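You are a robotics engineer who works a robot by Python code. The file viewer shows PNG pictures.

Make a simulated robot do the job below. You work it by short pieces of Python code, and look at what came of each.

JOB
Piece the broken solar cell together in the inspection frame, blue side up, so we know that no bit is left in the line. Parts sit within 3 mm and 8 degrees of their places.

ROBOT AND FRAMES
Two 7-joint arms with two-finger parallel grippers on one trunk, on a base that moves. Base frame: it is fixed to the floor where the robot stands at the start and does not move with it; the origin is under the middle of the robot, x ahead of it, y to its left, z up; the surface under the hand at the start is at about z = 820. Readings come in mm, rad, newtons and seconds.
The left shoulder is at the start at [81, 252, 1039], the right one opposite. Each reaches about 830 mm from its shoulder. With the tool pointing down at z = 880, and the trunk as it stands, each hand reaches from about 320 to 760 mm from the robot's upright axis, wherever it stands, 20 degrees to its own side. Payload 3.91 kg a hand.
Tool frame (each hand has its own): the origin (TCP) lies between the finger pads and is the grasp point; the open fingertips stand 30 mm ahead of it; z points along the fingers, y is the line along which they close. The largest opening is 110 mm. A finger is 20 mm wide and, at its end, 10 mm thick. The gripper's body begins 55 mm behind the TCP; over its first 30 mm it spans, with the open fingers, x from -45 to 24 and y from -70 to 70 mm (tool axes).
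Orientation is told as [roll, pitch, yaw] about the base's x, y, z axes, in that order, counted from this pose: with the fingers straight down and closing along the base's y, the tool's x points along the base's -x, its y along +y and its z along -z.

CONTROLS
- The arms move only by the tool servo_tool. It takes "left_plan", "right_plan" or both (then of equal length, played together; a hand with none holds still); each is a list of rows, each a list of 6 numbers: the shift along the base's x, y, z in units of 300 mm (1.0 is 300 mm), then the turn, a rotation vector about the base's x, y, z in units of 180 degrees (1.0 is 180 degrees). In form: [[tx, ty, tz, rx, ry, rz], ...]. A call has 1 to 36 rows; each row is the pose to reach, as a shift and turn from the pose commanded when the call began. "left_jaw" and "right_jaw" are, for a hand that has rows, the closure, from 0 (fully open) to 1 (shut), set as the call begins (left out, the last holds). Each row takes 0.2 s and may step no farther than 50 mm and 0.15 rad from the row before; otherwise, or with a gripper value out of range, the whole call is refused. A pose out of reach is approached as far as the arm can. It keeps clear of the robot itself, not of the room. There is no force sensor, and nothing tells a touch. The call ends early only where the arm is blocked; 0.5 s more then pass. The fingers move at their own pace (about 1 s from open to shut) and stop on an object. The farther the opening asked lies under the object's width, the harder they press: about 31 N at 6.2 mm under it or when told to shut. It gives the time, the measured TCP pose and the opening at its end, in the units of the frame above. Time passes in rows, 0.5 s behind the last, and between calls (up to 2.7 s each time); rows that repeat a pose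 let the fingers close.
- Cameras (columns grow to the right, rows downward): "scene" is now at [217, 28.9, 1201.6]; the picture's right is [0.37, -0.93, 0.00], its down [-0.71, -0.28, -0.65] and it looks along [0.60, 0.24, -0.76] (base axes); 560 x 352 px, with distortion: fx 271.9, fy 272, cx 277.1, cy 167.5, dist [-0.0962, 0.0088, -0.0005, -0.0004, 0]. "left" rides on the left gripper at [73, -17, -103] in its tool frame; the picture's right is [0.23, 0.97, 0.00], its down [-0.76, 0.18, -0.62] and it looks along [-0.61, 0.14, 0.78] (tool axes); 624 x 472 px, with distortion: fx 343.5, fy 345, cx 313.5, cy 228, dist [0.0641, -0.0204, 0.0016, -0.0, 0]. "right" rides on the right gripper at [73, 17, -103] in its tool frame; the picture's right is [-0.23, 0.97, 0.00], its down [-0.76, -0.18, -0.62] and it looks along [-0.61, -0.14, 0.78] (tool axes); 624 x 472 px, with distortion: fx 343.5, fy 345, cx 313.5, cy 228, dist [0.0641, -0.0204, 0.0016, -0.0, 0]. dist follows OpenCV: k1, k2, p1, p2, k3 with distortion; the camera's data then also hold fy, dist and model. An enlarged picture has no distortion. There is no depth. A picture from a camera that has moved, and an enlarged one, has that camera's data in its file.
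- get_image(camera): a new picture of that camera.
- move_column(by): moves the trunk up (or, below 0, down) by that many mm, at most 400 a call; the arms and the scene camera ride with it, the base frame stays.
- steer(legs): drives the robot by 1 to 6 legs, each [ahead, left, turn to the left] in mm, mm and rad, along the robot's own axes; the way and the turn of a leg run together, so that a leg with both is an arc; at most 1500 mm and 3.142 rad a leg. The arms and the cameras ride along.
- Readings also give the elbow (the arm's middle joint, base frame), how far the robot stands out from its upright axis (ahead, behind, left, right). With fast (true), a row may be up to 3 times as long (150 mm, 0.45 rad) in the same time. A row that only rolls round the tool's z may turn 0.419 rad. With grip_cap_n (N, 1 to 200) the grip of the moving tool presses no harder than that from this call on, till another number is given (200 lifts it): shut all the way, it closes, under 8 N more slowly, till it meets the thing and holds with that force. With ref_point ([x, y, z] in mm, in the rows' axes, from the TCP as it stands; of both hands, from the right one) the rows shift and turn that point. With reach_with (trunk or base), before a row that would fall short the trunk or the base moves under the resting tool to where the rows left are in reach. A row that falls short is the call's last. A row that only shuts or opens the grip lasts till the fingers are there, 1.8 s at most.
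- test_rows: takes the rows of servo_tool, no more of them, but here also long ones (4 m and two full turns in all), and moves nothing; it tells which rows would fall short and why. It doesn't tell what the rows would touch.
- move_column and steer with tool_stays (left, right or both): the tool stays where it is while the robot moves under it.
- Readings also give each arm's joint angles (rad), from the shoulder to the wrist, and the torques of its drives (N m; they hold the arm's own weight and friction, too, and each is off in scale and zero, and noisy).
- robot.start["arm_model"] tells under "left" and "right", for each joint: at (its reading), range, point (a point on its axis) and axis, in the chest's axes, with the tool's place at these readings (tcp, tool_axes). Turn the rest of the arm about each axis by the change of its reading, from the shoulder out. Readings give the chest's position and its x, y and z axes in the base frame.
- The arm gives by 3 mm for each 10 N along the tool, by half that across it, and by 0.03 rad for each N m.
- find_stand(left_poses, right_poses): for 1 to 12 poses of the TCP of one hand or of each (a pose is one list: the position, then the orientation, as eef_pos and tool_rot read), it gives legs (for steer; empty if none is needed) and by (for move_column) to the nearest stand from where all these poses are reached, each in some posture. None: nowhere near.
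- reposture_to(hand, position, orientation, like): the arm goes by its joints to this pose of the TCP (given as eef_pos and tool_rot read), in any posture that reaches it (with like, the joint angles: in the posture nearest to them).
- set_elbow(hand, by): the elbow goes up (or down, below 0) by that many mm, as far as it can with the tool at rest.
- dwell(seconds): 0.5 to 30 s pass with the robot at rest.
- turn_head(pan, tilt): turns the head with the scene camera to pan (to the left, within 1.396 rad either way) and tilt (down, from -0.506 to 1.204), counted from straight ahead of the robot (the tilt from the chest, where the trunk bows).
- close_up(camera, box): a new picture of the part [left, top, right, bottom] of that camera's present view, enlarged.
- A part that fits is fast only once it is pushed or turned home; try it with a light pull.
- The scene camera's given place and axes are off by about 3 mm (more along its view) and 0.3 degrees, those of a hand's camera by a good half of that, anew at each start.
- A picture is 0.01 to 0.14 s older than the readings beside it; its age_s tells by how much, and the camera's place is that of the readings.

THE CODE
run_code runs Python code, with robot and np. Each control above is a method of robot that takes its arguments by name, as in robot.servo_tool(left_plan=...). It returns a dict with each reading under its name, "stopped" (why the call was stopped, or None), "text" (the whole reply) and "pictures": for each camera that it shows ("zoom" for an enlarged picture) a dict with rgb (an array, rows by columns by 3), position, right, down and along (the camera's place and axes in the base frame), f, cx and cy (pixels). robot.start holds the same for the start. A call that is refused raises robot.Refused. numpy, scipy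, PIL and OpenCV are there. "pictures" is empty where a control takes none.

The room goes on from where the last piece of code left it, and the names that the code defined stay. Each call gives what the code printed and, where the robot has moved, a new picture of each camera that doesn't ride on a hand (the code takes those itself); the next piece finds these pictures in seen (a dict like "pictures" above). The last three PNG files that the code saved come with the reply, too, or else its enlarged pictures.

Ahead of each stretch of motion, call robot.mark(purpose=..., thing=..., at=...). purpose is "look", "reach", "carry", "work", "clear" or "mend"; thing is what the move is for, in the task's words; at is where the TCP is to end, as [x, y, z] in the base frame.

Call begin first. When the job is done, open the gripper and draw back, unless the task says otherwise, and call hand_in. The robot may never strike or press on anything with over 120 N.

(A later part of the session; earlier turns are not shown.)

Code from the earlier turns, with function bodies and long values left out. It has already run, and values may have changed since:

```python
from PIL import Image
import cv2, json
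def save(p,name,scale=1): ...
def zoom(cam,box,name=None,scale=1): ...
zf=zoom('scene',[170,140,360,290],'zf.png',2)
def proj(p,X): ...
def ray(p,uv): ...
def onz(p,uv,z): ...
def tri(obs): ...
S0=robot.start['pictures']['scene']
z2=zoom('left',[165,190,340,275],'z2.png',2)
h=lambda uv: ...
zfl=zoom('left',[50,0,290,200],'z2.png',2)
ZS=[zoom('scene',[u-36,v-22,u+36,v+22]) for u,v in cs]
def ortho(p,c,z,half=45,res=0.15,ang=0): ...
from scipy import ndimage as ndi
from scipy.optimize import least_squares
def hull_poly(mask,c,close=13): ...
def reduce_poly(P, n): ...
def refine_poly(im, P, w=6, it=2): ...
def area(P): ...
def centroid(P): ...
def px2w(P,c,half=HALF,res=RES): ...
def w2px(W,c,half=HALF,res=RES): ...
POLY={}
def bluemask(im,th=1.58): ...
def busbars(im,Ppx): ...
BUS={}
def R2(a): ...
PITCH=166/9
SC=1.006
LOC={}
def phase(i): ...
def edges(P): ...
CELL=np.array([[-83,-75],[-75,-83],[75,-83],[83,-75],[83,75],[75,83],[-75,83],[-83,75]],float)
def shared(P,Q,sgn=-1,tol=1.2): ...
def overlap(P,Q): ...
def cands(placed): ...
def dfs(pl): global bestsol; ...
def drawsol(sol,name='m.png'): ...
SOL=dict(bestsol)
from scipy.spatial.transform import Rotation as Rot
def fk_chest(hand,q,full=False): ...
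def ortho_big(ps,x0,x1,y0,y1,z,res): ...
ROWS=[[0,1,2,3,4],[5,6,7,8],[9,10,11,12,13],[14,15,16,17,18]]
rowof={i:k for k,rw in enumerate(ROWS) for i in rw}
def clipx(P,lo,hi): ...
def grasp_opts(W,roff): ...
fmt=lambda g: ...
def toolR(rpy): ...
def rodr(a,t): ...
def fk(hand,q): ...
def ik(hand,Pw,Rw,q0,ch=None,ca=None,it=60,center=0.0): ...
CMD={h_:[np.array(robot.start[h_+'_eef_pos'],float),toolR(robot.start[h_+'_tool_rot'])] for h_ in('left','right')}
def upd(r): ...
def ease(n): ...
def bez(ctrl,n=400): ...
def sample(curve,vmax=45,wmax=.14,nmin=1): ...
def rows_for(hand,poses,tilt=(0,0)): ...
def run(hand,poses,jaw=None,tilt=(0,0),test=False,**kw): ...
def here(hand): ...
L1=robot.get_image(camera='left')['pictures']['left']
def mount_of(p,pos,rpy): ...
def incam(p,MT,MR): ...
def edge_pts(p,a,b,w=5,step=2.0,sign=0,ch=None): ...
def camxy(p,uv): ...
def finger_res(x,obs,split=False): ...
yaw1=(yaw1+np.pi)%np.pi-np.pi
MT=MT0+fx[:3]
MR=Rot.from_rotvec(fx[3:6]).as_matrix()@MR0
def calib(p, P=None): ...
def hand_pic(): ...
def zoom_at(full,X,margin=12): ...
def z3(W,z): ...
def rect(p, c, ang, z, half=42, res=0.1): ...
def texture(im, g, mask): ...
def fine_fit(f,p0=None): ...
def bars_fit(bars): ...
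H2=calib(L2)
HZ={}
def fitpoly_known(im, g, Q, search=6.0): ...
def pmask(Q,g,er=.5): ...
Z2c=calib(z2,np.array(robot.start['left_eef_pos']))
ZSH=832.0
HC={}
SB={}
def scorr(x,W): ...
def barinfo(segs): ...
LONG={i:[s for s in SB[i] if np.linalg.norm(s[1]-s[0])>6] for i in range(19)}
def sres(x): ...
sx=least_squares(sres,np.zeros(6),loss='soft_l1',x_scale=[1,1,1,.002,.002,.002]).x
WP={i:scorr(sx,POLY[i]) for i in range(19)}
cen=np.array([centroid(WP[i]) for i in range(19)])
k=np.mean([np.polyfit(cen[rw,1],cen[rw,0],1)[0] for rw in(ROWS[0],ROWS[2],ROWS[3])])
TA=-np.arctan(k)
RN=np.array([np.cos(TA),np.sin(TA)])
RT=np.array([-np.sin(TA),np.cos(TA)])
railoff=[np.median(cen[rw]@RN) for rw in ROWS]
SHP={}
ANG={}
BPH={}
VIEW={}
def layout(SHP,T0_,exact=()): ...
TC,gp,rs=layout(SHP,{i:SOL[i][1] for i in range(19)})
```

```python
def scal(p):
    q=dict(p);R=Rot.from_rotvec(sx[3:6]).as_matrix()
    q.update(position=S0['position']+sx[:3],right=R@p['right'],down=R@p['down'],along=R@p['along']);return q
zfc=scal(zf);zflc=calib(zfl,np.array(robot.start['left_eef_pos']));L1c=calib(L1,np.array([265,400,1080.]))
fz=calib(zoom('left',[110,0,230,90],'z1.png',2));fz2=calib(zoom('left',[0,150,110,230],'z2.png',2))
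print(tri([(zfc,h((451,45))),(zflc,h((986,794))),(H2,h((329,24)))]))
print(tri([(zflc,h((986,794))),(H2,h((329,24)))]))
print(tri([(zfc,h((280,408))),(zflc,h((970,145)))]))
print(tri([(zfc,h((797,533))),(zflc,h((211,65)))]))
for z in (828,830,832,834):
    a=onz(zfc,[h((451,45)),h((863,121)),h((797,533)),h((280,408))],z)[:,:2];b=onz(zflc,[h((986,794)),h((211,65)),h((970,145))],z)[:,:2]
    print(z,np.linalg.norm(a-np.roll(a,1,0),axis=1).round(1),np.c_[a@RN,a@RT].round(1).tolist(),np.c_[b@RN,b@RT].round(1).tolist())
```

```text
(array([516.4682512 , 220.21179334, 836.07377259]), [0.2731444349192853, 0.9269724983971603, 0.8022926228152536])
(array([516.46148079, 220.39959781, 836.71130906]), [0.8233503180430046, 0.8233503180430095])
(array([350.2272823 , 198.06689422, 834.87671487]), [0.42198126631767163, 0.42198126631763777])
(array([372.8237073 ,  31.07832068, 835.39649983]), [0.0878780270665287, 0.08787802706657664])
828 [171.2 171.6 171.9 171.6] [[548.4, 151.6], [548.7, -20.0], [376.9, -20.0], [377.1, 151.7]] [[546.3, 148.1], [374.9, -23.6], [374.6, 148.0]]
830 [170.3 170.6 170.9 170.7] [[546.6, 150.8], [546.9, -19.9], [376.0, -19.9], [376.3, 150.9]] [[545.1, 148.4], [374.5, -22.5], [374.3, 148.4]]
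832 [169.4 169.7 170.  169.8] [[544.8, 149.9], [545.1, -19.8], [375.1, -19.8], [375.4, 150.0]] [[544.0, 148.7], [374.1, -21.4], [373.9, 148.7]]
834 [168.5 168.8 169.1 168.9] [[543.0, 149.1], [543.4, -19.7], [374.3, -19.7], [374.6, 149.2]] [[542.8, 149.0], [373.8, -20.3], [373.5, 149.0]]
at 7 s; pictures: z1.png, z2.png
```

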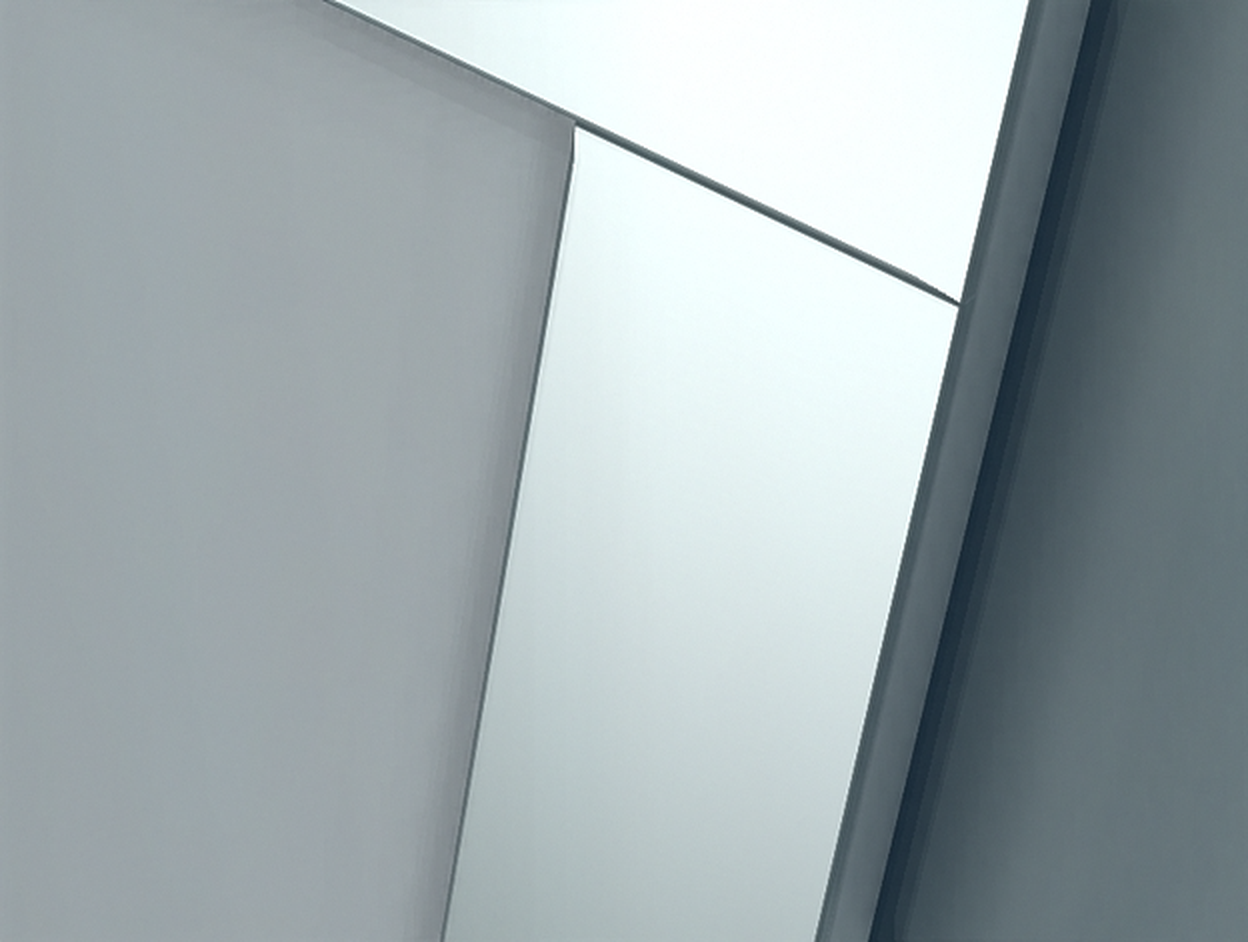

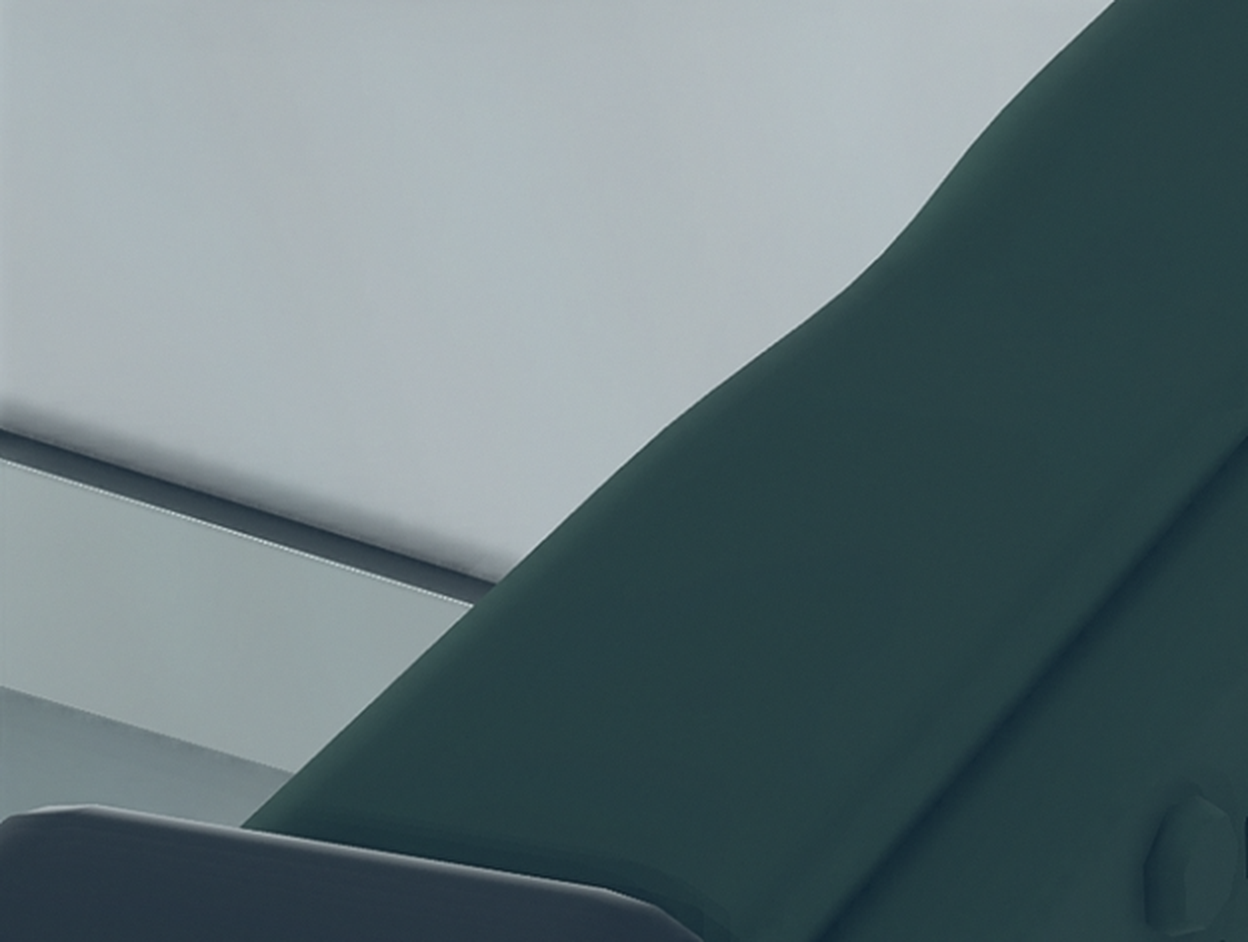

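```python
FP=1.9425
def finger_mask(p,gap,c,ang,z,g,grow=0.8):
    # True where the top view is hidden by fingers or gripper body, or lies outside the picture
    H,W=p['rgb'].shape[:2];m=np.zeros((H,W),np.uint8);q=incam(p,MT,MR)
    for s in(-1,1):
        y0=gap/2-grow
        for part in([(30+grow,10+grow,11),(0,10.5+grow,14)],[(4,10.5+grow,14),(-8,11+grow,22),(-50,12+grow,26)]):
            pts=[(sx_*w,s*y,zz) for zz,w,th in part for sx_ in(-1,1) for y in(y0,gap/2+th)]
            cv2.fillConvexPoly(m,cv2.convexHull(np.clip(proj(q,pts),-2e4,2e4).astype(np.int32)),1)
    cv2.fillConvexPoly(m,cv2.convexHull(np.clip(proj(q,[(x,y,-54) for x in(-45,26) for y in(-72,72)]),-3e4,3e4).astype(np.int32)),1)
    pm=dict(p);pm['rgb']=(1-m)*255
    return rect(pm,c,ang,z,half=-g[0],res=g[1]-g[0])[0]<250
def edge_samples(im,g,Q,occ,w=1.0,minc=14):
    res=g[1]-g[0];f=im.astype(np.float32);BR=f[...,2]-f[...,0];G=f[...,1];out=[]
    o=np.arange(-w,w+1e-6,.025);ne=max(6,int(.25/.025))
    for e,(a,b) in enumerate(edges(Q)):
        L=np.linalg.norm(b-a);t=(b-a)/L;nn=np.array([t[1],-t[0]]);s=np.arange(1.2,L-1.2,.3)
        X=(a+s[:,None,None]*t+o[None,:,None]*nn-g[0])/res;co=[X[...,1],X[...,0]]
        v=ndi.map_coordinates(BR,co,order=1,mode='nearest');gg=ndi.map_coordinates(G,co,order=1,mode='nearest');oc=ndi.map_coordinates(occ.astype(np.uint8),co,order=0,mode='nearest').any(1)
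        vi=v[:,:ne].mean(1);vo=v[:,-ne:].mean(1);gi=gg[:,:ne].mean(1);ok=(~oc)&(vi-vo>minc)
        if ok.sum()<3: continue
        ok&=gi<np.median(gi[ok])*1.3+5
        for k in np.nonzero(ok)[0]:
            pr=(vi[k]-v[k])/(vi[k]-vo[k]);j=np.nonzero((pr[:-1]<.5)&(pr[1:]>=.5))[0]
            if len(j): j=j[-1] if len(j)<3 else j[len(j)//2];out.append((e,s[k]-L/2,o[j]+.025*(.5-pr[j])/(pr[j+1]-pr[j]),*nn))
    return np.array(out).reshape(-1,5)
def coarse(im,g,Q,occ,search):
    res=g[1]-g[0];bl=cv2.GaussianBlur(im[...,2].astype(np.float32)-im[...,0],(0,0),2);bl=np.clip((bl-14)/20,0,1)*2-1;bl[occ]=0
    m=np.zeros(bl.shape,np.uint8);cv2.fillPoly(m,[np.round((Q-g[0])/res).astype(np.int32)],1)
    k=np.ones((41,41),np.uint8);T=(m.astype(np.float32)-cv2.erode(m,k))-(cv2.dilate(m,k)-m.astype(np.float32));n=int(search/res)
    sc=cv2.matchTemplate(cv2.copyMakeBorder(bl.astype(np.float32),n,n,n,n,cv2.BORDER_CONSTANT,value=0),T,cv2.TM_CCORR)
    dy,dx=np.unravel_index(sc.argmax(),sc.shape);return np.array([dx-n,dy-n])*res
def wrap(x,p): return (x+p/2)%p-p/2
FPH={};EXACT=set()
def fit_shard(p,i,c,ang,z,gap,search=5,fixz=False,use_edges=True,learn=False,dbg=None,hide=None):
    c=np.array(c,float);Q=SHP[i];cam=p['position'];info={}
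    for it in range(4):
        im,g=rect(p,c,ang,z,half=45);occ=finger_mask(p,gap,c,ang,z,g)
        if hide is not None: occ|=hide(p,c,ang,z,g)
        if it==0 and search:
            c=c+R2(ang)@coarse(im,g,Q,occ,search);continue
        m=pmask(Q,g,.6)&~occ;bars,f=texture(im,g,m);x=bars_fit(bars)
        longb=[b for b in bars if np.ptp(b[:,0])>3]
        sc=x[2]/PITCH if np.isfinite(x[2]) and len(longb)>1 else np.nan
        k,ph,amp=fine_fit(f,FP);scf=1/k[0]/FP
        dth=np.arctan(x[1]);db=np.mean([wrap(b[:,1].mean()-x[1]*b[:,0].mean()-BPH[i],PITCH) for b in (longb or bars)])
        bm=np.mean([b[:,1].mean() for b in (longb or bars)])
        E=edge_samples(im,g,Q,occ,w=1.4 if it<2 else .9) if use_edges else np.zeros((0,5))
        s_=1.0 if fixz else (np.sqrt(sc*scf) if np.isfinite(sc) else scf)
        db-=(s_-1)*bm
        da=0;
        if len(E)>10:
            ed=edges(Q);pos=np.array([(ed[int(e)][0]+ed[int(e)][1])/2 for e in E[:,0]]);dn=(pos*E[:,3:]).sum(1)
            rr=E[:,2]-db*E[:,4]-(s_-1)*dn+dth*E[:,1]
            xx=least_squares(lambda y:np.r_[rr-y[0]*E[:,3]-y[1],y[1]*3],[0,0],loss='cauchy',f_scale=.15).x;da=xx[0]
        a_,b_,v_=f;am,bm2=a_.mean(),b_.mean()
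        aline=am+(ph-k[0]*am-k[1]*bm2)/k[0];aline=am+wrap(aline-am,1/k[0]);aline=(aline+dth*bm2)/s_
        info=dict(sc=sc,scf=scf,perp=k[1]/k[0]-dth,amp=amp,da_edge=da,nE=len(E),nb=len(longb))
        if i in FPH and not learn:
            daf=da+wrap(aline-da-FPH[i],FP);info['fine_vs_edge']=daf-da;da=daf
        c=c+R2(ang)@np.array([da,db]);ang+=dth
        if not fixz:
            Hh=cam[2]-z;c=cam[:2]+(c-cam[:2])/s_;z=cam[2]-Hh/s_
    if learn:
        FPH[i]=aline-da
        im,g=rect(p,c,ang,z,half=45);occ=finger_mask(p,gap,c,ang,z,g);E=edge_samples(im,g,Q,occ,w=1.1);ls=[];good=True
        for e,(a,b) in enumerate(edges(Q)):
            L=np.linalg.norm(b-a);t=(b-a)/L;nn=np.array([t[1],-t[0]]);Ee=E[E[:,0]==e];y=[0,0]
            if len(Ee)>8: y=least_squares(lambda y:np.r_[Ee[:,2]-y[0]-y[1]*Ee[:,1],y[1]*3],[np.median(Ee[:,2]),0],loss='cauchy',f_scale=.08).x
            else: good=False
            ls.append(np.cross([*(a+nn*(y[0]-y[1]*L/2)),1],[*(b+nn*(y[0]+y[1]*L/2)),1]))
        N=np.array([np.cross(ls[e-1],ls[e]) for e in range(len(ls))]);N=N[:,:2]/N[:,2:]
        info['dshape']=np.abs(N-Q).max();SHP[i]=N;Q=N
        if good: EXACT.add(i)
    if dbg is not None:
        im,g=rect(p,c,ang,z,half=45);t=im.copy();t[occ]=t[occ]//2+60
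        cv2.polylines(t,[((Q-g[0])*160).astype(np.int32)],True,(255,0,0),1,cv2.LINE_AA,4);dbg.append(t)
    return c,ang,z,{k_:round(float(v),4) for k_,v in info.items()}
dbg=[];WPOSE={i:(cen[i].copy(),ANG[i],ZSH) for i in range(19)}
SHP0={i:SHP[i].copy() for i in SHP}
for i in (1,2,6,7,15):
    c,an,z,info=fit_shard(HZ[i],i,*WPOSE[i],110,learn=True,dbg=dbg);print(i,(c-cen[i]).round(2),round(np.degrees(an-ANG[i]),2),round(z,2),info)
    WPOSE[i]=(c,an,z)
Image.fromarray(np.vstack([np.hstack([d[130:-130,130:-130] for d in dbg[:2]]),np.hstack([d[130:-130,130:-130] for d in dbg[2:4]])])).save('m.png')
TC,gp,rs=layout(SHP,TC,EXACT);print(gp.round(2),{i:round(wrap(FPH[i]+TC[i][0],FP),2) for i in FPH},{i:round(FPH[i]+TC[i][0],2) for i in FPH})
```

```text
1 [-0.08 -0.13] -0.02 832.58 {'sc': 0.9979, 'scf': 1.0022, 'perp': -0.0001, 'amp': 2.9074, 'da_edge': 0.0016, 'nE': 490.0, 'nb': 2.0, 'dshape': 0.4929}
2 [-0.28 -0.35] 0.02 832.07 {'sc': 1.0012, 'scf': 0.9988, 'perp': -0.0014, 'amp': 3.1645, 'da_edge': 0.0003, 'nE': 395.0, 'nb': 2.0, 'dshape': 0.7286}
6 [-0.16 -0.19] -0.13 832.47 {'sc': 1.0008, 'scf': 0.9994, 'perp': 0.0012, 'amp': 2.4428, 'da_edge': 0.0009, 'nE': 314.0, 'nb': 2.0, 'dshape': 0.9837}
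7 [-0.04  0.03] 0.02 832.1 {'sc': 0.9976, 'scf': 1.0024, 'perp': -0.0014, 'amp': 3.3728, 'da_edge': 0.0006, 'nE': 485.0, 'nb': 3.0, 'dshape': 0.5816}
15 [ 0.3  -0.28] -0.26 831.53 {'sc': 1.0007, 'scf': 0.9993, 'perp': 0.0038, 'amp': 3.1667, 'da_edge': 0.0006, 'nE': 475.0, 'nb': 3.0, 'dshape': 0.671}
[ 0.5   0.6  -0.09] {1: np.float64(0.6), 2: np.float64(0.78), 6: np.float64(0.51), 7: np.float64(-0.86), 15: np.float64(-0.96)} {1: np.float64(-65.45), 2: np.float64(-3.1), 6: np.float64(-65.54), 7: np.float64(26.34), 15: np.float64(-28.16)}
at 7 s; pictures: m.png
```

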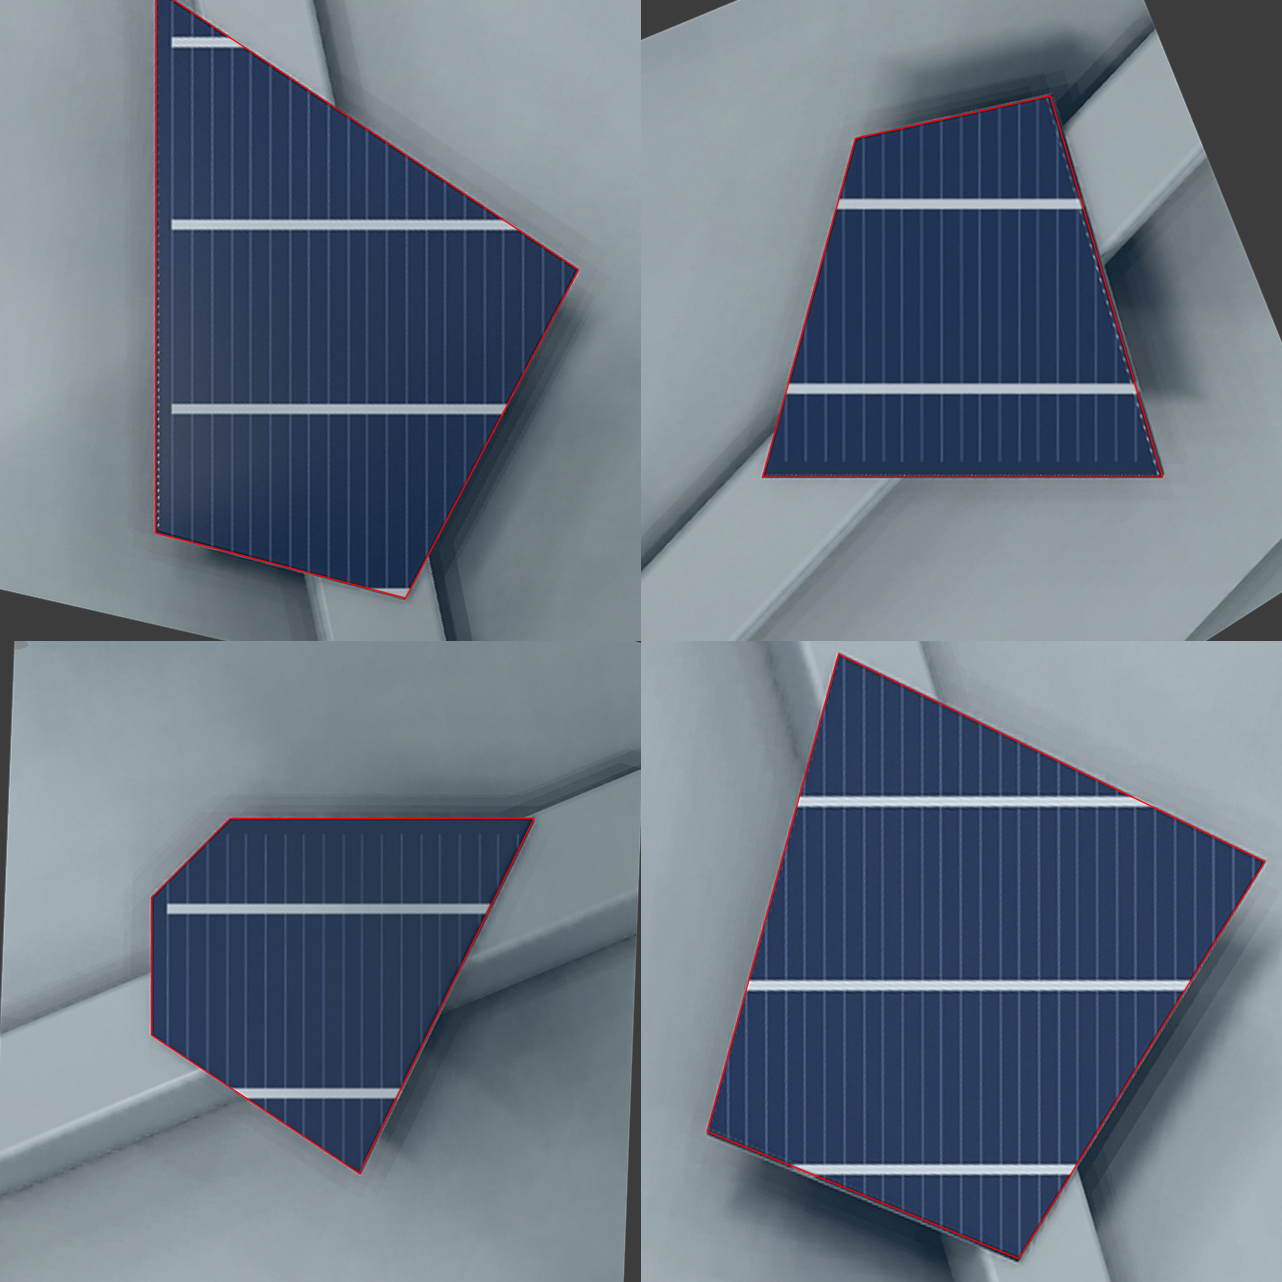

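```python
from scipy.signal import find_peaks
def lines_of(im,g,m):
    G=im[...,1].astype(np.float32);bars,f=texture(im,g,m);res=g[1]-g[0]
    bb=[(b[:,1].mean(),np.ptp(b[:,0])) for b in bars]
    med=np.median(G[m]);top=np.percentile(G[m],99.3);w=(G>med+.5*(top-med))&m
    m2=m&~(cv2.dilate(w.astype(np.uint8),np.ones((15,15),np.uint8))>0)
    hp=cv2.GaussianBlur(G,(0,0),1.0)-cv2.GaussianBlur(G*m2,(0,0),8)/(cv2.GaussianBlur(m2.astype(np.float32),(0,0),8)+1e-6)
    n=m2.sum(0);pr=(hp*m2).sum(0)/np.maximum(n,1);pr[n<40]=0
    pk,_=find_peaks(pr,height=.4*np.percentile(pr[n>=40],97),distance=14)
    return sorted(bb),np.array([g[k]+res*.5*(pr[k-1]-pr[k+1])/(pr[k-1]-2*pr[k]+pr[k+1]) for k in pk])
for i in (1,2,6,7,15):
    c,an,z=WPOSE[i];cam=HZ[i]['position'];c=cam[:2]+(c-cam[:2])*(cam[2]-831.5)/(cam[2]-z)
    im,g=rect(HZ[i],c,an,831.5,half=45);bb,fl=lines_of(im,g,pmask(SHP[i],g,.6))
    print(i,[(round((b+TC[i][1])/PITCH),round(b+TC[i][1],2),round(L)) for b,L in bb],np.diff([b for b,L in bb]).round(3));print('  ',round(fl[0]+TC[i][0],2),np.diff(fl).round(2))
```

```text
1 [(-2, np.float64(-36.92), 28), (-1, np.float64(-18.41), 28)] [18.51]
   -81.16 [2.   2.01 2.01 1.84 2.   2.   1.83 2.01 2.   1.84 2.   2.01 2.01 1.84
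 2.   2.   1.84 2.01 2.01]
2 [(3, np.float64(55.36), 19), (4, np.float64(73.88), 29)] [18.521]
   -20.61 [1.97 2.   1.81 2.01 1.98 1.84 1.98 2.   1.99 1.83 2.   1.99 1.84 1.99
 2.02 1.82 2.02 1.98]
6 [(-4, np.float64(-73.78), 27), (-3, np.float64(-55.25), 10)] [18.531]
   -81.2 [2.   2.01 2.01 1.83 1.99 1.99 1.82 2.   2.   1.84 2.   1.99 1.99 1.84
 2.01 2.01 1.83]
7 [(-2, np.float64(-36.92), 27), (-1, np.float64(-18.48), 38), (0, np.float64(-0.03), 20)] [18.44  18.456]
   2.99 [1.83 2.   2.   1.84 2.   2.   2.   1.83 2.   2.   1.83 2.   2.   2.
 1.84 2.   2.   1.83 2.   2.   1.83 2.   2.   2.   1.84 2.  ]
15 [(1, np.float64(18.45), 32), (2, np.float64(36.96), 36), (3, np.float64(55.31), 8)] [18.51  18.351]
   -53.5 [1.99 2.01 1.84 1.99 2.   2.   1.83 1.99 2.   1.82 1.99 1.99 1.82 2.
 1.98 1.99 1.82 1.99 1.99 1.83 2.01 2.   1.84]
at 7 s; pictures: none, as the robot has not moved
```

```python
FPU=1.9505;A0=-81.17
def rect3(p,R,t,ga,gb=None):
    gb=ga if gb is None else gb
    A,B=np.meshgrid(ga,gb);X=t+A[...,None]*R[:,0]+B[...,None]*R[:,1]
    uv=proj(p,X.reshape(-1,3)).reshape(A.shape+(2,)).astype(np.float32)
    return cv2.remap(np.asarray(p['rgb']).astype(np.uint8),uv[...,0],uv[...,1],cv2.INTER_CUBIC),uv
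def occ_img(p,gap,grow=.8,extra=()):
    H,W=p['rgb'].shape[:2];m=np.zeros((H,W),np.uint8);q=incam(p,MT,MR);y0=gap/2-grow
    for s in(-1,1):
        for part in([(30+grow,10+grow,11),(0,10.5+grow,14)],[(4,10.5+grow,14),(-8,11+grow,22),(-50,12+grow,26)]):
            pts=[(sx_*w,s*y,zz) for zz,w,th in part for sx_ in(-1,1) for y in(y0,gap/2+th)]
            cv2.fillConvexPoly(m,cv2.convexHull(np.clip(proj(q,pts),-2e4,2e4).astype(np.int32)),1)
    cv2.fillConvexPoly(m,cv2.convexHull(np.clip(proj(q,[(x,y,-54) for x in(-45,26) for y in(-72,72)]),-3e4,3e4).astype(np.int32)),1)
    for X in extra: cv2.fillConvexPoly(m,cv2.convexHull(np.clip(proj(p,X),-2e4,2e4).astype(np.int32)),1)
    return m
def occ_at(om,uv): return cv2.remap(om,uv[...,0],uv[...,1],cv2.INTER_NEAREST,borderMode=cv2.BORDER_CONSTANT,borderValue=1)>0
def Rz(a): return Rot.from_euler('z',a).as_matrix()
GG=np.arange(-45,45.01,.1);MOD={}
def observe(p,om,i,R,t,edges_=True,wb=1.6):
    im,uv=rect3(p,R,t,GG);occ=occ_at(om,uv);Q=SHP[i];m=pmask(Q,GG,.5)&~occ;G=im[...,1].astype(np.float32);obs=[]
    ix=lambda v:(v-GG[0])/.1
    if m.sum()<2000: return np.zeros((0,7)),im,occ
    med=np.median(G[m]);top=np.percentile(G[m],99.3);nb=int(wb*10)
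    for b in MOD[i]['bars']:
        r0=int(round(ix(b)))
        for c0 in range(10,890,20):
            if not m[r0-nb:r0+nb+1,c0-10:c0+11].all(): continue
            blk=G[r0-nb:r0+nb+1,c0-10:c0+11];v=blk.mean(1);lo=min(v[:2].mean(),v[-2:].mean());hi=v.max()
            if hi-lo<35 or max(v[:2].mean(),v[-2:].mean())>lo+.25*(hi-lo): continue
            w=np.clip(v-lo-.25*(hi-lo),0,.5*(hi-lo));obs.append((GG[c0],b,0,1,(w@GG[r0-nb:r0+nb+1])/w.sum()-b,.03,0))
    mf=m.copy()
    for b in MOD[i]['bars']: mf[np.abs(GG-b)<1.3]=False
    Gs=ndi.uniform_filter1d(ndi.gaussian_filter1d(G,1.2,axis=1),31,axis=0);okm=ndi.minimum_filter(mf.astype(np.uint8),size=(31,17))>0
    for a in MOD[i]['fine']:
        c0=int(round(ix(a)))
        for r0 in range(20,880,30):
            if not okm[r0,c0]: continue
            v=Gs[r0,c0-8:c0+9];k=int(v.argmax())
            if k<1 or k>15 or v[k]-np.median(v)<2.0: continue
            obs.append((a,GG[r0],1,0,GG[c0-8+k]+.05*(v[k-1]-v[k+1])/(v[k-1]-2*v[k]+v[k+1]-1e-9)-a,.05,1))
    if edges_:
        E=edge_samples(im,GG,Q,occ,w=1.0)[::4];ed=edges(Q)
        for e,s,o,n0,n1 in E:
            a,b=ed[int(e)];x=(a+b)/2+s*(b-a)/np.linalg.norm(b-a);obs.append((x[0],x[1],n0,n1,o,.2,2))
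    return np.array(obs).reshape(-1,7),im,occ
def jac(O,R,t,cam,ref):
    X=t+O[:,:1]*R[:,0]+O[:,1:2]*R[:,1];n=O[:,2:3]*R[:,0]+O[:,3:4]*R[:,1];d=X-cam;N=R[:,2]
    u=n-N*((n*d).sum(1)/(d@N))[:,None]
    return np.c_[u,np.cross(X-ref,u)]
def irls(J,y,sig,Pw,Pm,it=6):
    x=np.zeros(J.shape[1]);w=1/sig
    for k in range(it):
        A=np.vstack([J*w[:,None],np.diag(Pw)]);x=np.linalg.lstsq(A,np.r_[y*w,Pw*Pm],rcond=None)[0]
        r=(y-J@x)/sig;w=1/sig/np.sqrt(1+(r/2)**2)
    return x,r,np.linalg.inv(A.T@A)
def track(p,om,i,R,t,tilt_sig=.002,z_prior=None,edges_=True,its=3):
    for it in range(its):
        O,im,occ=observe(p,om,i,R,t,edges_);J=jac(O,R,t,p['position'],t)
        tl=np.cross(R[:,2],[0,0,1.])
        Pw=np.array([.01,.01,1/z_prior[1] if z_prior else .01,1/tilt_sig,1/tilt_sig,.1]);Pm=np.array([0,0,z_prior[0]-t[2] if z_prior else 0,tl[0],tl[1],0])
        x,r,C=irls(J,O[:,4],O[:,5]*2.5,Pw,Pm);t=t+x[:3];R=Rot.from_rotvec(x[3:]).as_matrix()@R
    e=O[:,4]-J@x
    return R,t,dict(n=[int((O[:,6]==k).sum()) for k in range(3)],rms=[round(float(np.median(np.abs(e[O[:,6]==k]))),3) if (O[:,6]==k).any() else None for k in range(3)],sz=round(float(np.sqrt(C[2,2])),2),tilt=np.degrees(np.cross([0,0,1.],R[:,2])[:2]).round(2).tolist())
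def yawof(R): return np.arctan2(R[1,0],R[0,0])
def learn(p,gap,i,c,ang,z):
    FPH.pop(i,None)
    c,ang,z,info=fit_shard(p,i,c,ang,z,gap,search=7,fixz=True)
    om=occ_img(p,gap);R=Rz(ang);t=np.r_[c,z];im,uv=rect3(p,R,t,GG);m=pmask(SHP[i],GG,.6)&~occ_at(om,uv)
    bb,fl=lines_of(im,GG,m);d=np.diff(fl)
    good=np.nonzero((d>1.7)&(d<2.15))[0];runs=np.split(good,np.nonzero(np.diff(good)>1)[0]+1);rn=max(runs,key=len);fl=fl[rn[0]:rn[-1]+2];d=np.diff(fl)
    th=np.percentile(d,65)*(11.5/12);sn=np.r_[0,np.cumsum(np.where(d>th,2.0,11/6))]
    k=np.polyfit(sn,fl,1);s=k[0];resid=np.abs(np.polyval(k,sn)-fl).max();fine=sn+(fl.mean()/s-sn.mean())
    # absolute place in the cell from the line phases
    da=wrap(np.mean(fine+TC[i][0]-A0-np.arange(len(fine))*FPU),FPU)
    bars=np.array([b/s for b,L in bb]);Ls=np.array([L for b,L in bb]);db=np.average(wrap(bars+TC[i][1],PITCH),weights=Ls)
    TC[i]=TC[i]-[da,db];MOD[i]=dict(bars=bars,fine=fine);BPH[i]=wrap(-TC[i][1],PITCH)
    cam=p['position'];t=cam+(t-cam)/s
    R,t,inf=track(p,om,i,R,t,tilt_sig=.0005,edges_=False,its=2)
    im,uv=rect3(p,R,t,GG);E=edge_samples(im,GG,SHP[i],occ_at(om,uv),w=1.3);ls=[];Q=SHP[i];ok=True
    for e,(a,b) in enumerate(edges(Q)):
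        L=np.linalg.norm(b-a);tt=(b-a)/L;nn=np.array([tt[1],-tt[0]]);Ee=E[E[:,0]==e];y=[0,0]
        if len(Ee)>8: y=least_squares(lambda y:np.r_[Ee[:,2]-y[0]-y[1]*Ee[:,1],y[1]*3],[np.median(Ee[:,2]),0],loss='cauchy',f_scale=.08).x
        else: ok=False
        ls.append(np.cross([*(a+nn*(y[0]-y[1]*L/2)),1],[*(b+nn*(y[0]+y[1]*L/2)),1]))
    N=np.array([np.cross(ls[e-1],ls[e]) for e in range(len(ls))]);SHP[i]=N[:,:2]/N[:,2:]
    if ok: EXACT.add(i)
    inf.update(snap=round(float(resid),3),nf=len(fine),dTC=(round(-da,2),round(-db,2)),dshape=round(float(np.abs(SHP[i]-Q).max()),2),bars=np.diff(bars).round(2).tolist(),alledges=ok)
    return R,t,inf
def show(p,om,i,R,t):
    im,uv=rect3(p,R,t,GG);o=occ_at(om,uv);im=im.copy();im[o]=np.clip(im[o]*1.3+[25,0,0],0,255)
    cv2.polylines(im,[((SHP[i]-GG[0])*160).astype(np.int32)],True,(255,0,0),1,cv2.LINE_AA,4);return im
for i in (1,2,6,7,15):
    c,an,z=WPOSE[i];R,t,inf=learn(HZ[i],110,i,c,an,831.5);WPOSE[i]=(t[:2],yawof(R),t[2]);print(i,t.round(2),inf,(SHP[i]+TC[i]).round(2).tolist())
```

```text
1 [604.29 226.36 832.05] {'n': [31, 166, 0], 'rms': [0.004, 0.003, None], 'sz': 0.2, 'tilt': [-0.0, 0.0], 'snap': 0.007, 'nf': 20, 'dTC': (np.float64(-0.12), np.float64(0.0)), 'dshape': 0.07, 'bars': [18.47], 'alledges': True} [[-82.87, -60.59], [-40.54, -32.39], [-57.84, 0.52], [-82.93, -6.01]]
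2 [616.39 136.27 830.91] {'n': [26, 83, 0], 'rms': [0.006, 0.006, None], 'sz': 0.28, 'tilt': [0.0, -0.0], 'snap': 0.03, 'nf': 19, 'dTC': (np.float64(-0.05), np.float64(-0.08)), 'dshape': 0.11, 'bars': [18.57], 'alledges': True} [[-23.05, 82.67], [-13.7, 48.66], [5.88, 44.39], [17.12, 82.74]]
6 [677.78 236.15 831.42] {'n': [19, 68, 0], 'rms': [0.004, 0.005, None], 'sz': 0.34, 'tilt': [0.0, 0.0], 'snap': 0.014, 'nf': 18, 'dTC': (np.float64(-0.04), np.float64(-0.0)), 'dshape': 0.13, 'bars': [18.53], 'alledges': True} [[-82.83, -61.12], [-82.86, -74.92], [-74.97, -82.84], [-44.39, -82.91], [-61.99, -47.21]]
7 [689.94 146.9  831.57] {'n': [43, 199, 0], 'rms': [0.007, 0.004, None], 'sz': 0.14, 'tilt': [0.0, 0.01], 'snap': 0.013, 'nf': 27, 'dTC': (np.float64(-0.23), np.float64(0.04)), 'dshape': 0.1, 'bars': [18.44, 18.45], 'alledges': True} [[13.89, -51.7], [56.57, -30.84], [31.86, 8.94], [0.66, -3.85]]
15 [825.58 255.92 830.65] {'n': [40, 165, 0], 'rms': [0.012, 0.009, None], 'sz': 0.17, 'tilt': [0.01, 0.02], 'snap': 0.023, 'nf': 24, 'dTC': (np.float64(-0.35), np.float64(-0.03)), 'dshape': 0.15, 'bars': [18.57, 18.41], 'alledges': True} [[-4.96, 14.77], [-17.71, 61.04], [-56.72, 45.33], [-38.38, 5.96]]
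at 7 s; pictures: none, as the robot has not moved
```

```python
FPU=1.95;BARS=(np.array([55,166,276,387,498,608,719,829,940])-497.56)/6
def learn(p,gap,i,c,ang,z):
    FPH.pop(i,None)
    c,ang,z,info=fit_shard(p,i,c,ang,z,gap,search=7,fixz=True)
    om=occ_img(p,gap);R=Rz(ang);t=np.r_[c,z];im,uv=rect3(p,R,t,GG);m=pmask(SHP[i],GG,.6)&~occ_at(om,uv)
    bb,fl=lines_of(im,GG,m);d=np.diff(fl)
    good=np.nonzero((d>1.7)&(d<2.15))[0];runs=np.split(good,np.nonzero(np.diff(good)>1)[0]+1);rn=max(runs,key=len);fl=fl[rn[0]:rn[-1]+2];d=np.diff(fl)
    th=np.percentile(d,65)*(11.5/12);sn=np.r_[0,np.cumsum(np.where(d>th,2.0,11/6))]
    k=np.polyfit(sn,fl,1);s=k[0];resid=np.abs(np.polyval(k,sn)-fl).max();fine=sn+(fl.mean()/s-sn.mean())
    da=wrap(np.mean(fine+TC[i][0]-A0-np.arange(len(fine))*FPU),FPU)
    bars=np.array([b/s for b,L in bb]);Ls=np.array([L for b,L in bb]);kk=np.round((bars+TC[i][1])/PITCH).astype(int)+4;db=np.average(bars+TC[i][1]-BARS[kk],weights=Ls)
    TC[i]=TC[i]-[da,db];bl=BARS-TC[i][1]
    MOD[i]=dict(bars=bl[(bl>SHP[i][:,1].min())&(bl<SHP[i][:,1].max())],fine=fine);BPH[i]=wrap(-TC[i][1],PITCH)
    cam=p['position'];t=cam+(t-cam)/s
    R,t,inf=track(p,om,i,R,t,tilt_sig=.004,edges_=False,its=2)
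    im,uv=rect3(p,R,t,GG);E=edge_samples(im,GG,SHP[i],occ_at(om,uv),w=1.3);ls=[];Q=SHP[i];ok=True
    for e,(a,b) in enumerate(edges(Q)):
        L=np.linalg.norm(b-a);tt=(b-a)/L;nn=np.array([tt[1],-tt[0]]);Ee=E[E[:,0]==e];y=[0,0]
        if len(Ee)>8: y=least_squares(lambda y:np.r_[Ee[:,2]-y[0]-y[1]*Ee[:,1],y[1]*3],[np.median(Ee[:,2]),0],loss='cauchy',f_scale=.08).x
        else: ok=False
        ls.append(np.cross([*(a+nn*(y[0]-y[1]*L/2)),1],[*(b+nn*(y[0]+y[1]*L/2)),1]))
    N=np.array([np.cross(ls[e-1],ls[e]) for e in range(len(ls))]);SHP[i]=N[:,:2]/N[:,2:]
    if ok: EXACT.add(i)
    inf.update(snap=round(float(resid),3),nf=len(fine),dTC=(round(-float(da),2),round(-float(db),2)),dshape=round(float(np.abs(SHP[i]-Q).max()),2),bars=np.diff(bars).round(2).tolist(),alledges=ok)
    return R,t,inf
def track(p,om,i,R,t,tilt_sig=.002,z_prior=None,edges_=True,its=3):
    for it in range(its):
        O,im,occ=observe(p,om,i,R,t,edges_);J=jac(O,R,t,p['position'],t)
        tl=np.cross(R[:,2],[0,0,1.])
        Pw=np.array([.01,.01,1/z_prior[1] if z_prior else .01,1/tilt_sig,1/tilt_sig,.1]);Pm=np.array([0,0,z_prior[0]-t[2] if z_prior else 0,tl[0],tl[1],0])
        x,r,C=irls(J,O[:,4],O[:,5]*np.where(O[:,6]==2,2.5,.8),Pw,Pm);t=t+x[:3];R=Rot.from_rotvec(x[3:]).as_matrix()@R
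    e=O[:,4]-J@x
    return R,t,dict(n=[int((O[:,6]==k).sum()) for k in range(3)],rms=[round(float(np.median(np.abs(e[O[:,6]==k]))),3) if (O[:,6]==k).any() else None for k in range(3)],sz=round(float(np.sqrt(C[2,2])),2),tilt=np.degrees(np.cross([0,0,1.],R[:,2])[:2]).round(2).tolist())
for i in (1,2,6,7,15):
    c,an,z=WPOSE[i];R,t,inf=learn(HZ[i],110,i,c,an,831.5);WPOSE[i]=(t[:2],yawof(R),t[2]);print(i,t.round(2),inf)
print(Rot.from_matrix(H2['Rt']@CMD['left'][1].T).as_rotvec(degrees=True).round(2))
def wpoly(i): c,an,z=WPOSE[i];return SHP[i]@R2(an).T+c
def gscore(g):
    if g['isv']: return min(g['m'],g['cl']*1.3,5)-.04*abs(g['com'])+.02*g['m']+.02*min(g['cl'],8)-(1 if g['hi']-g['lo']<15 else 0)
    return min(g['cl']*1.3,4)-1.0-.05*g['ang']-.12*abs(g['com'])-(5 if g['m']<-.1 or g['hi']-g['lo']<15 else 0)
for i in range(19):
    o=grasp_opts(wpoly(i),railoff[rowof[i]]);b=sorted([max([g for g in o if g['e']==e and g['isv']==v] or [None],key=lambda g:gscore(g) if g else 0) for e in range(len(SHP[i])) for v in(True,False)],key=lambda g:-gscore(g) if g else 99)
    for g in b[:2]: print(i,'V' if g['isv'] else 'W',round(gscore(g),1),fmt(g))
```

```text
1 [604.3  226.35 832.02] {'n': [32, 165, 0], 'rms': [0.001, 0.002, None], 'sz': 0.07, 'tilt': [0.25, 0.17], 'snap': 0.007, 'nf': 20, 'dTC': (-0.0, -0.01), 'dshape': 0.06, 'bars': [18.29, 18.47], 'alledges': True}
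2 [616.26 136.72 831.59] {'n': [26, 85, 0], 'rms': [0.001, 0.004, None], 'sz': 0.12, 'tilt': [0.1, 0.26], 'snap': 0.03, 'nf': 19, 'dTC': (-0.02, -0.07), 'dshape': 0.08, 'bars': [18.57], 'alledges': True}
6 [677.6  236.21 831.8 ] {'n': [19, 68, 0], 'rms': [0.001, 0.004, None], 'sz': 0.15, 'tilt': [0.21, 0.08], 'snap': 0.018, 'nf': 18, 'dTC': (-0.01, 0.05), 'dshape': 0.06, 'bars': [18.53], 'alledges': True}
7 [689.9  146.94 831.63] {'n': [43, 199, 0], 'rms': [0.001, 0.002, None], 'sz': 0.06, 'tilt': [0.22, 0.14], 'snap': 0.013, 'nf': 27, 'dTC': (-0.03, 0.01), 'dshape': 0.1, 'bars': [18.44, 18.45], 'alledges': True}
15 [824.7  256.02 831.45] {'n': [40, 168, 0], 'rms': [0.002, 0.003, None], 'sz': 0.07, 'tilt': [0.29, 0.13], 'snap': 0.024, 'nf': 24, 'dTC': (-0.01, -0.03), 'dshape': 0.11, 'bars': [18.57, 18.41], 'alledges': True}
[-0.17 -0.03  0.04]
0 V 3.5 e=2.0 s=18.0 w=38.7 m=3.9 ang=0.0 cl=2.9 com=-10.0 xv=6.1 beta=24.3
0 V 2.8 e=3.0 s=27.5 w=41.2 m=7.9 ang=0.0 cl=2.0 com=-0.7 xv=-2.1 beta=-43.5
1 V 5.1 e=3.0 s=26.5 w=42.4 m=10.0 ang=0.0 cl=7.0 com=-5.3 xv=-0.0 beta=11.7
1 V 3.9 e=0.0 s=36.0 w=45.5 m=4.3 ang=0.0 cl=2.9 com=2.0 xv=-5.7 beta=-44.7
2 V 1.6 e=0.0 s=18.5 w=38.7 m=2.2 ang=0.0 cl=1.5 com=10.1 xv=-7.8 beta=-28.2
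2 W 1.3 e=1.0 s=6.0 w=38.2 m=0.0 ang=12.3 cl=3.3 com=-9.4 xv=10.0 beta=34.1
3 V 4.9 e=1.0 s=27.0 w=50.3 m=9.8 ang=0.0 cl=6.0 com=-9.2 xv=0.2 beta=20.4
3 W 1.5 e=0.0 s=17.5 w=45.9 m=0.0 ang=3.1 cl=3.3 com=11.4 xv=-10.0 beta=-43.6
4 V 5.1 e=2.0 s=24.0 w=37.9 m=9.9 ang=0.0 cl=6.4 com=5.5 xv=-0.1 beta=-5.1
4 V 2.5 e=0.0 s=30.5 w=44.7 m=3.0 ang=0.0 cl=2.9 com=-15.6 xv=6.5 beta=-41.2
5 V 5.2 e=1.0 s=15.0 w=43.4 m=9.9 ang=0.0 cl=8.1 com=-3.7 xv=0.1 beta=28.3
5 W 2.0 e=1.0 s=5.0 w=43.4 m=0.0 ang=11.7 cl=3.8 com=-3.6 xv=10.0 beta=28.3
6 V 5.0 e=2.0 s=8.0 w=35.6 m=5.1 ang=0.0 cl=3.9 com=-3.8 xv=4.9 beta=22.3
6 V -1.3 e=3.0 s=25.5 w=31.0 m=8.6 ang=0.0 cl=-1.0 com=-2.1 xv=-1.4 beta=-41.3
7 W 1.9 e=3.0 s=15.0 w=42.0 m=0.0 ang=16.4 cl=3.3 com=-1.9 xv=10.0 beta=31.7
7 W 1.6 e=0.0 s=26.0 w=48.5 m=0.0 ang=3.8 cl=2.9 com=8.7 xv=-10.0 beta=-47.6
8 V 4.8 e=3.0 s=35.5 w=47.9 m=6.1 ang=0.0 cl=3.9 com=-10.5 xv=3.9 beta=21.7
8 V 4.7 e=0.0 s=44.5 w=58.9 m=7.1 ang=0.0 cl=6.5 com=-15.2 xv=2.9 beta=-40.1
9 V 4.9 e=3.0 s=18.0 w=38.5 m=8.7 ang=0.0 cl=4.0 com=-8.5 xv=1.3 beta=20.3
9 W 1.5 e=3.0 s=5.0 w=37.1 m=0.0 ang=19.2 cl=7.3 com=-4.2 xv=10.0 beta=20.3
10 V 3.9 e=2.0 s=24.0 w=38.9 m=4.2 ang=0.0 cl=3.2 com=10.5 xv=-5.8 beta=-24.8
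10 V 2.7 e=1.0 s=14.5 w=45.5 m=2.9 ang=0.0 cl=2.5 com=-6.2 xv=7.1 beta=40.1
11 V 3.0 e=3.0 s=5.0 w=50.3 m=2.9 ang=0.0 cl=5.1 com=1.6 xv=-2.1 beta=35.9
11 W 0.3 e=0.0 s=33.0 w=26.7 m=0.0 ang=0.6 cl=1.8 com=8.5 xv=-10.0 beta=-25.2
12 V 4.8 e=2.0 s=37.5 w=38.4 m=9.9 ang=0.0 cl=6.7 com=-13.6 xv=0.1 beta=4.8
12 W 1.8 e=2.0 s=14.0 w=32.4 m=0.0 ang=23.7 cl=8.7 com=0.0 xv=10.0 beta=4.8
13 V 2.3 e=1.0 s=19.5 w=32.7 m=2.9 ang=0.0 cl=2.0 com=-10.8 xv=7.1 beta=17.4
13 W 1.4 e=1.0 s=7.5 w=28.1 m=0.0 ang=27.2 cl=3.2 com=-1.7 xv=10.0 beta=17.4
14 V 2.5 e=1.0 s=13.0 w=32.5 m=2.7 ang=0.0 cl=2.2 com=-7.4 xv=7.3 beta=24.7
14 W 1.5 e=1.0 s=7.0 w=31.2 m=0.0 ang=21.1 cl=3.3 com=-4.1 xv=10.0 beta=24.7
15 W 1.9 e=2.0 s=28.0 w=39.4 m=0.0 ang=9.6 cl=3.1 com=5.0 xv=-10.0 beta=-33.0
15 W 0.8 e=3.0 s=15.0 w=46.6 m=0.0 ang=7.2 cl=2.6 com=-9.5 xv=10.0 beta=46.7
16 V 4.7 e=2.0 s=27.5 w=33.4 m=7.4 ang=0.0 cl=3.9 com=-13.3 xv=2.6 beta=9.8
16 W 2.0 e=2.0 s=7.0 w=29.0 m=0.0 ang=18.7 cl=5.8 com=-0.2 xv=10.0 beta=9.8
17 V 4.7 e=0.0 s=12.0 w=51.9 m=9.8 ang=0.0 cl=7.5 com=16.6 xv=-0.2 beta=-15.5
17 V 4.4 e=2.0 s=38.5 w=52.1 m=4.9 ang=0.0 cl=3.8 com=-16.8 xv=5.1 beta=-40.2
18 W 2.0 e=0.0 s=22.0 w=41.7 m=-0.0 ang=6.3 cl=3.3 com=5.6 xv=-10.0 beta=-31.5
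18 V 2.0 e=2.0 s=32.0 w=42.8 m=2.5 ang=0.0 cl=2.1 com=-15.1 xv=7.5 beta=-37.7
at 7 s; pictures: none, as the robot has not moved
```

```python
def best_grasp(i,e=None,isv=None):
    o=[g for g in grasp_opts(wpoly(i),railoff[rowof[i]]) if (e is None or g['e']==e) and (isv is None or g['isv']==isv)]
    return max(o,key=gscore)
def grasp_pose(i,g,yaw_ref):
    y=np.arctan2(g['n'][1],g['n'][0])-np.pi/2;y=yaw_ref+wrap(y-yaw_ref,np.pi)
    return g['c'],y
jaw_of=lambda gap:float(np.clip(1-gap/110,0,1))
DEPTH=2.2   # fingertip below the shard's top face
i=1;g=best_grasp(1);c,y=grasp_pose(1,g,yaw1);zg=WPOSE[1][2]-DEPTH+30
ps=sample(bez([here('left'),[*c,zg+14,y]]),vmax=30,nmin=5)
r=run('left',ps,jaw=jaw_of(g['w']+10));print(len(ps),ps[-1].round(2),r['left_eef_pos'],r['left_tool_rot'],r['left_finger_gap'],g['w']+10)
F=hand_pic();save(F,'l.png',2)
def look_shard(i,F=None,margin=14):
    F=hand_pic() if F is None else F
    c,an,z=WPOSE[i];return zoom_at(F,z3(wpoly(i),z),margin)
def refit(p,i,gap,**kw):
    c,an,z=WPOSE[i];om=occ_img(p,gap);im,uv=rect3(p,Rz(an),np.r_[c,z],GG)
    c=c+R2(an)@coarse(im,GG,SHP[i],occ_at(om,uv),5)
    FPH.pop(i,None);c,an,z,_=fit_shard(p,i,c,an,z,gap,search=0,fixz=True)
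    R,t,inf=track(p,om,i,Rz(an),np.r_[c,z],tilt_sig=.005,its=4,**kw);return R,t,inf,om
p=look_shard(1,F);R,t,inf,om=refit(p,1,r['left_finger_gap']);print(t.round(2),np.degrees(yawof(R)-WPOSE[1][1]).round(2),inf)
print(Rot.from_matrix(F['Rt']@CMD['left'][1].T).as_rotvec(degrees=True).round(2),(F['rawpos']-F['position']).round(2))
Image.fromarray(show(p,om,1,R,t)).save('m.png')
```

```text
5 [610.42 223.05 873.82  -1.23] [611.6, 223.2, 874.2] [-0.002, -0.001, -1.229] 52.8 52.376952268498584
[604.76 226.21 832.36] -0.01 {'n': [32, 165, 123], 'rms': [0.001, 0.002, 0.029], 'sz': 0.05, 'tilt': [0.17, 0.18]}
[-0.1   0.17  0.15] [-2.08  0.74  1.54]
at 9 s; pictures: scene, l.png, m.png
```

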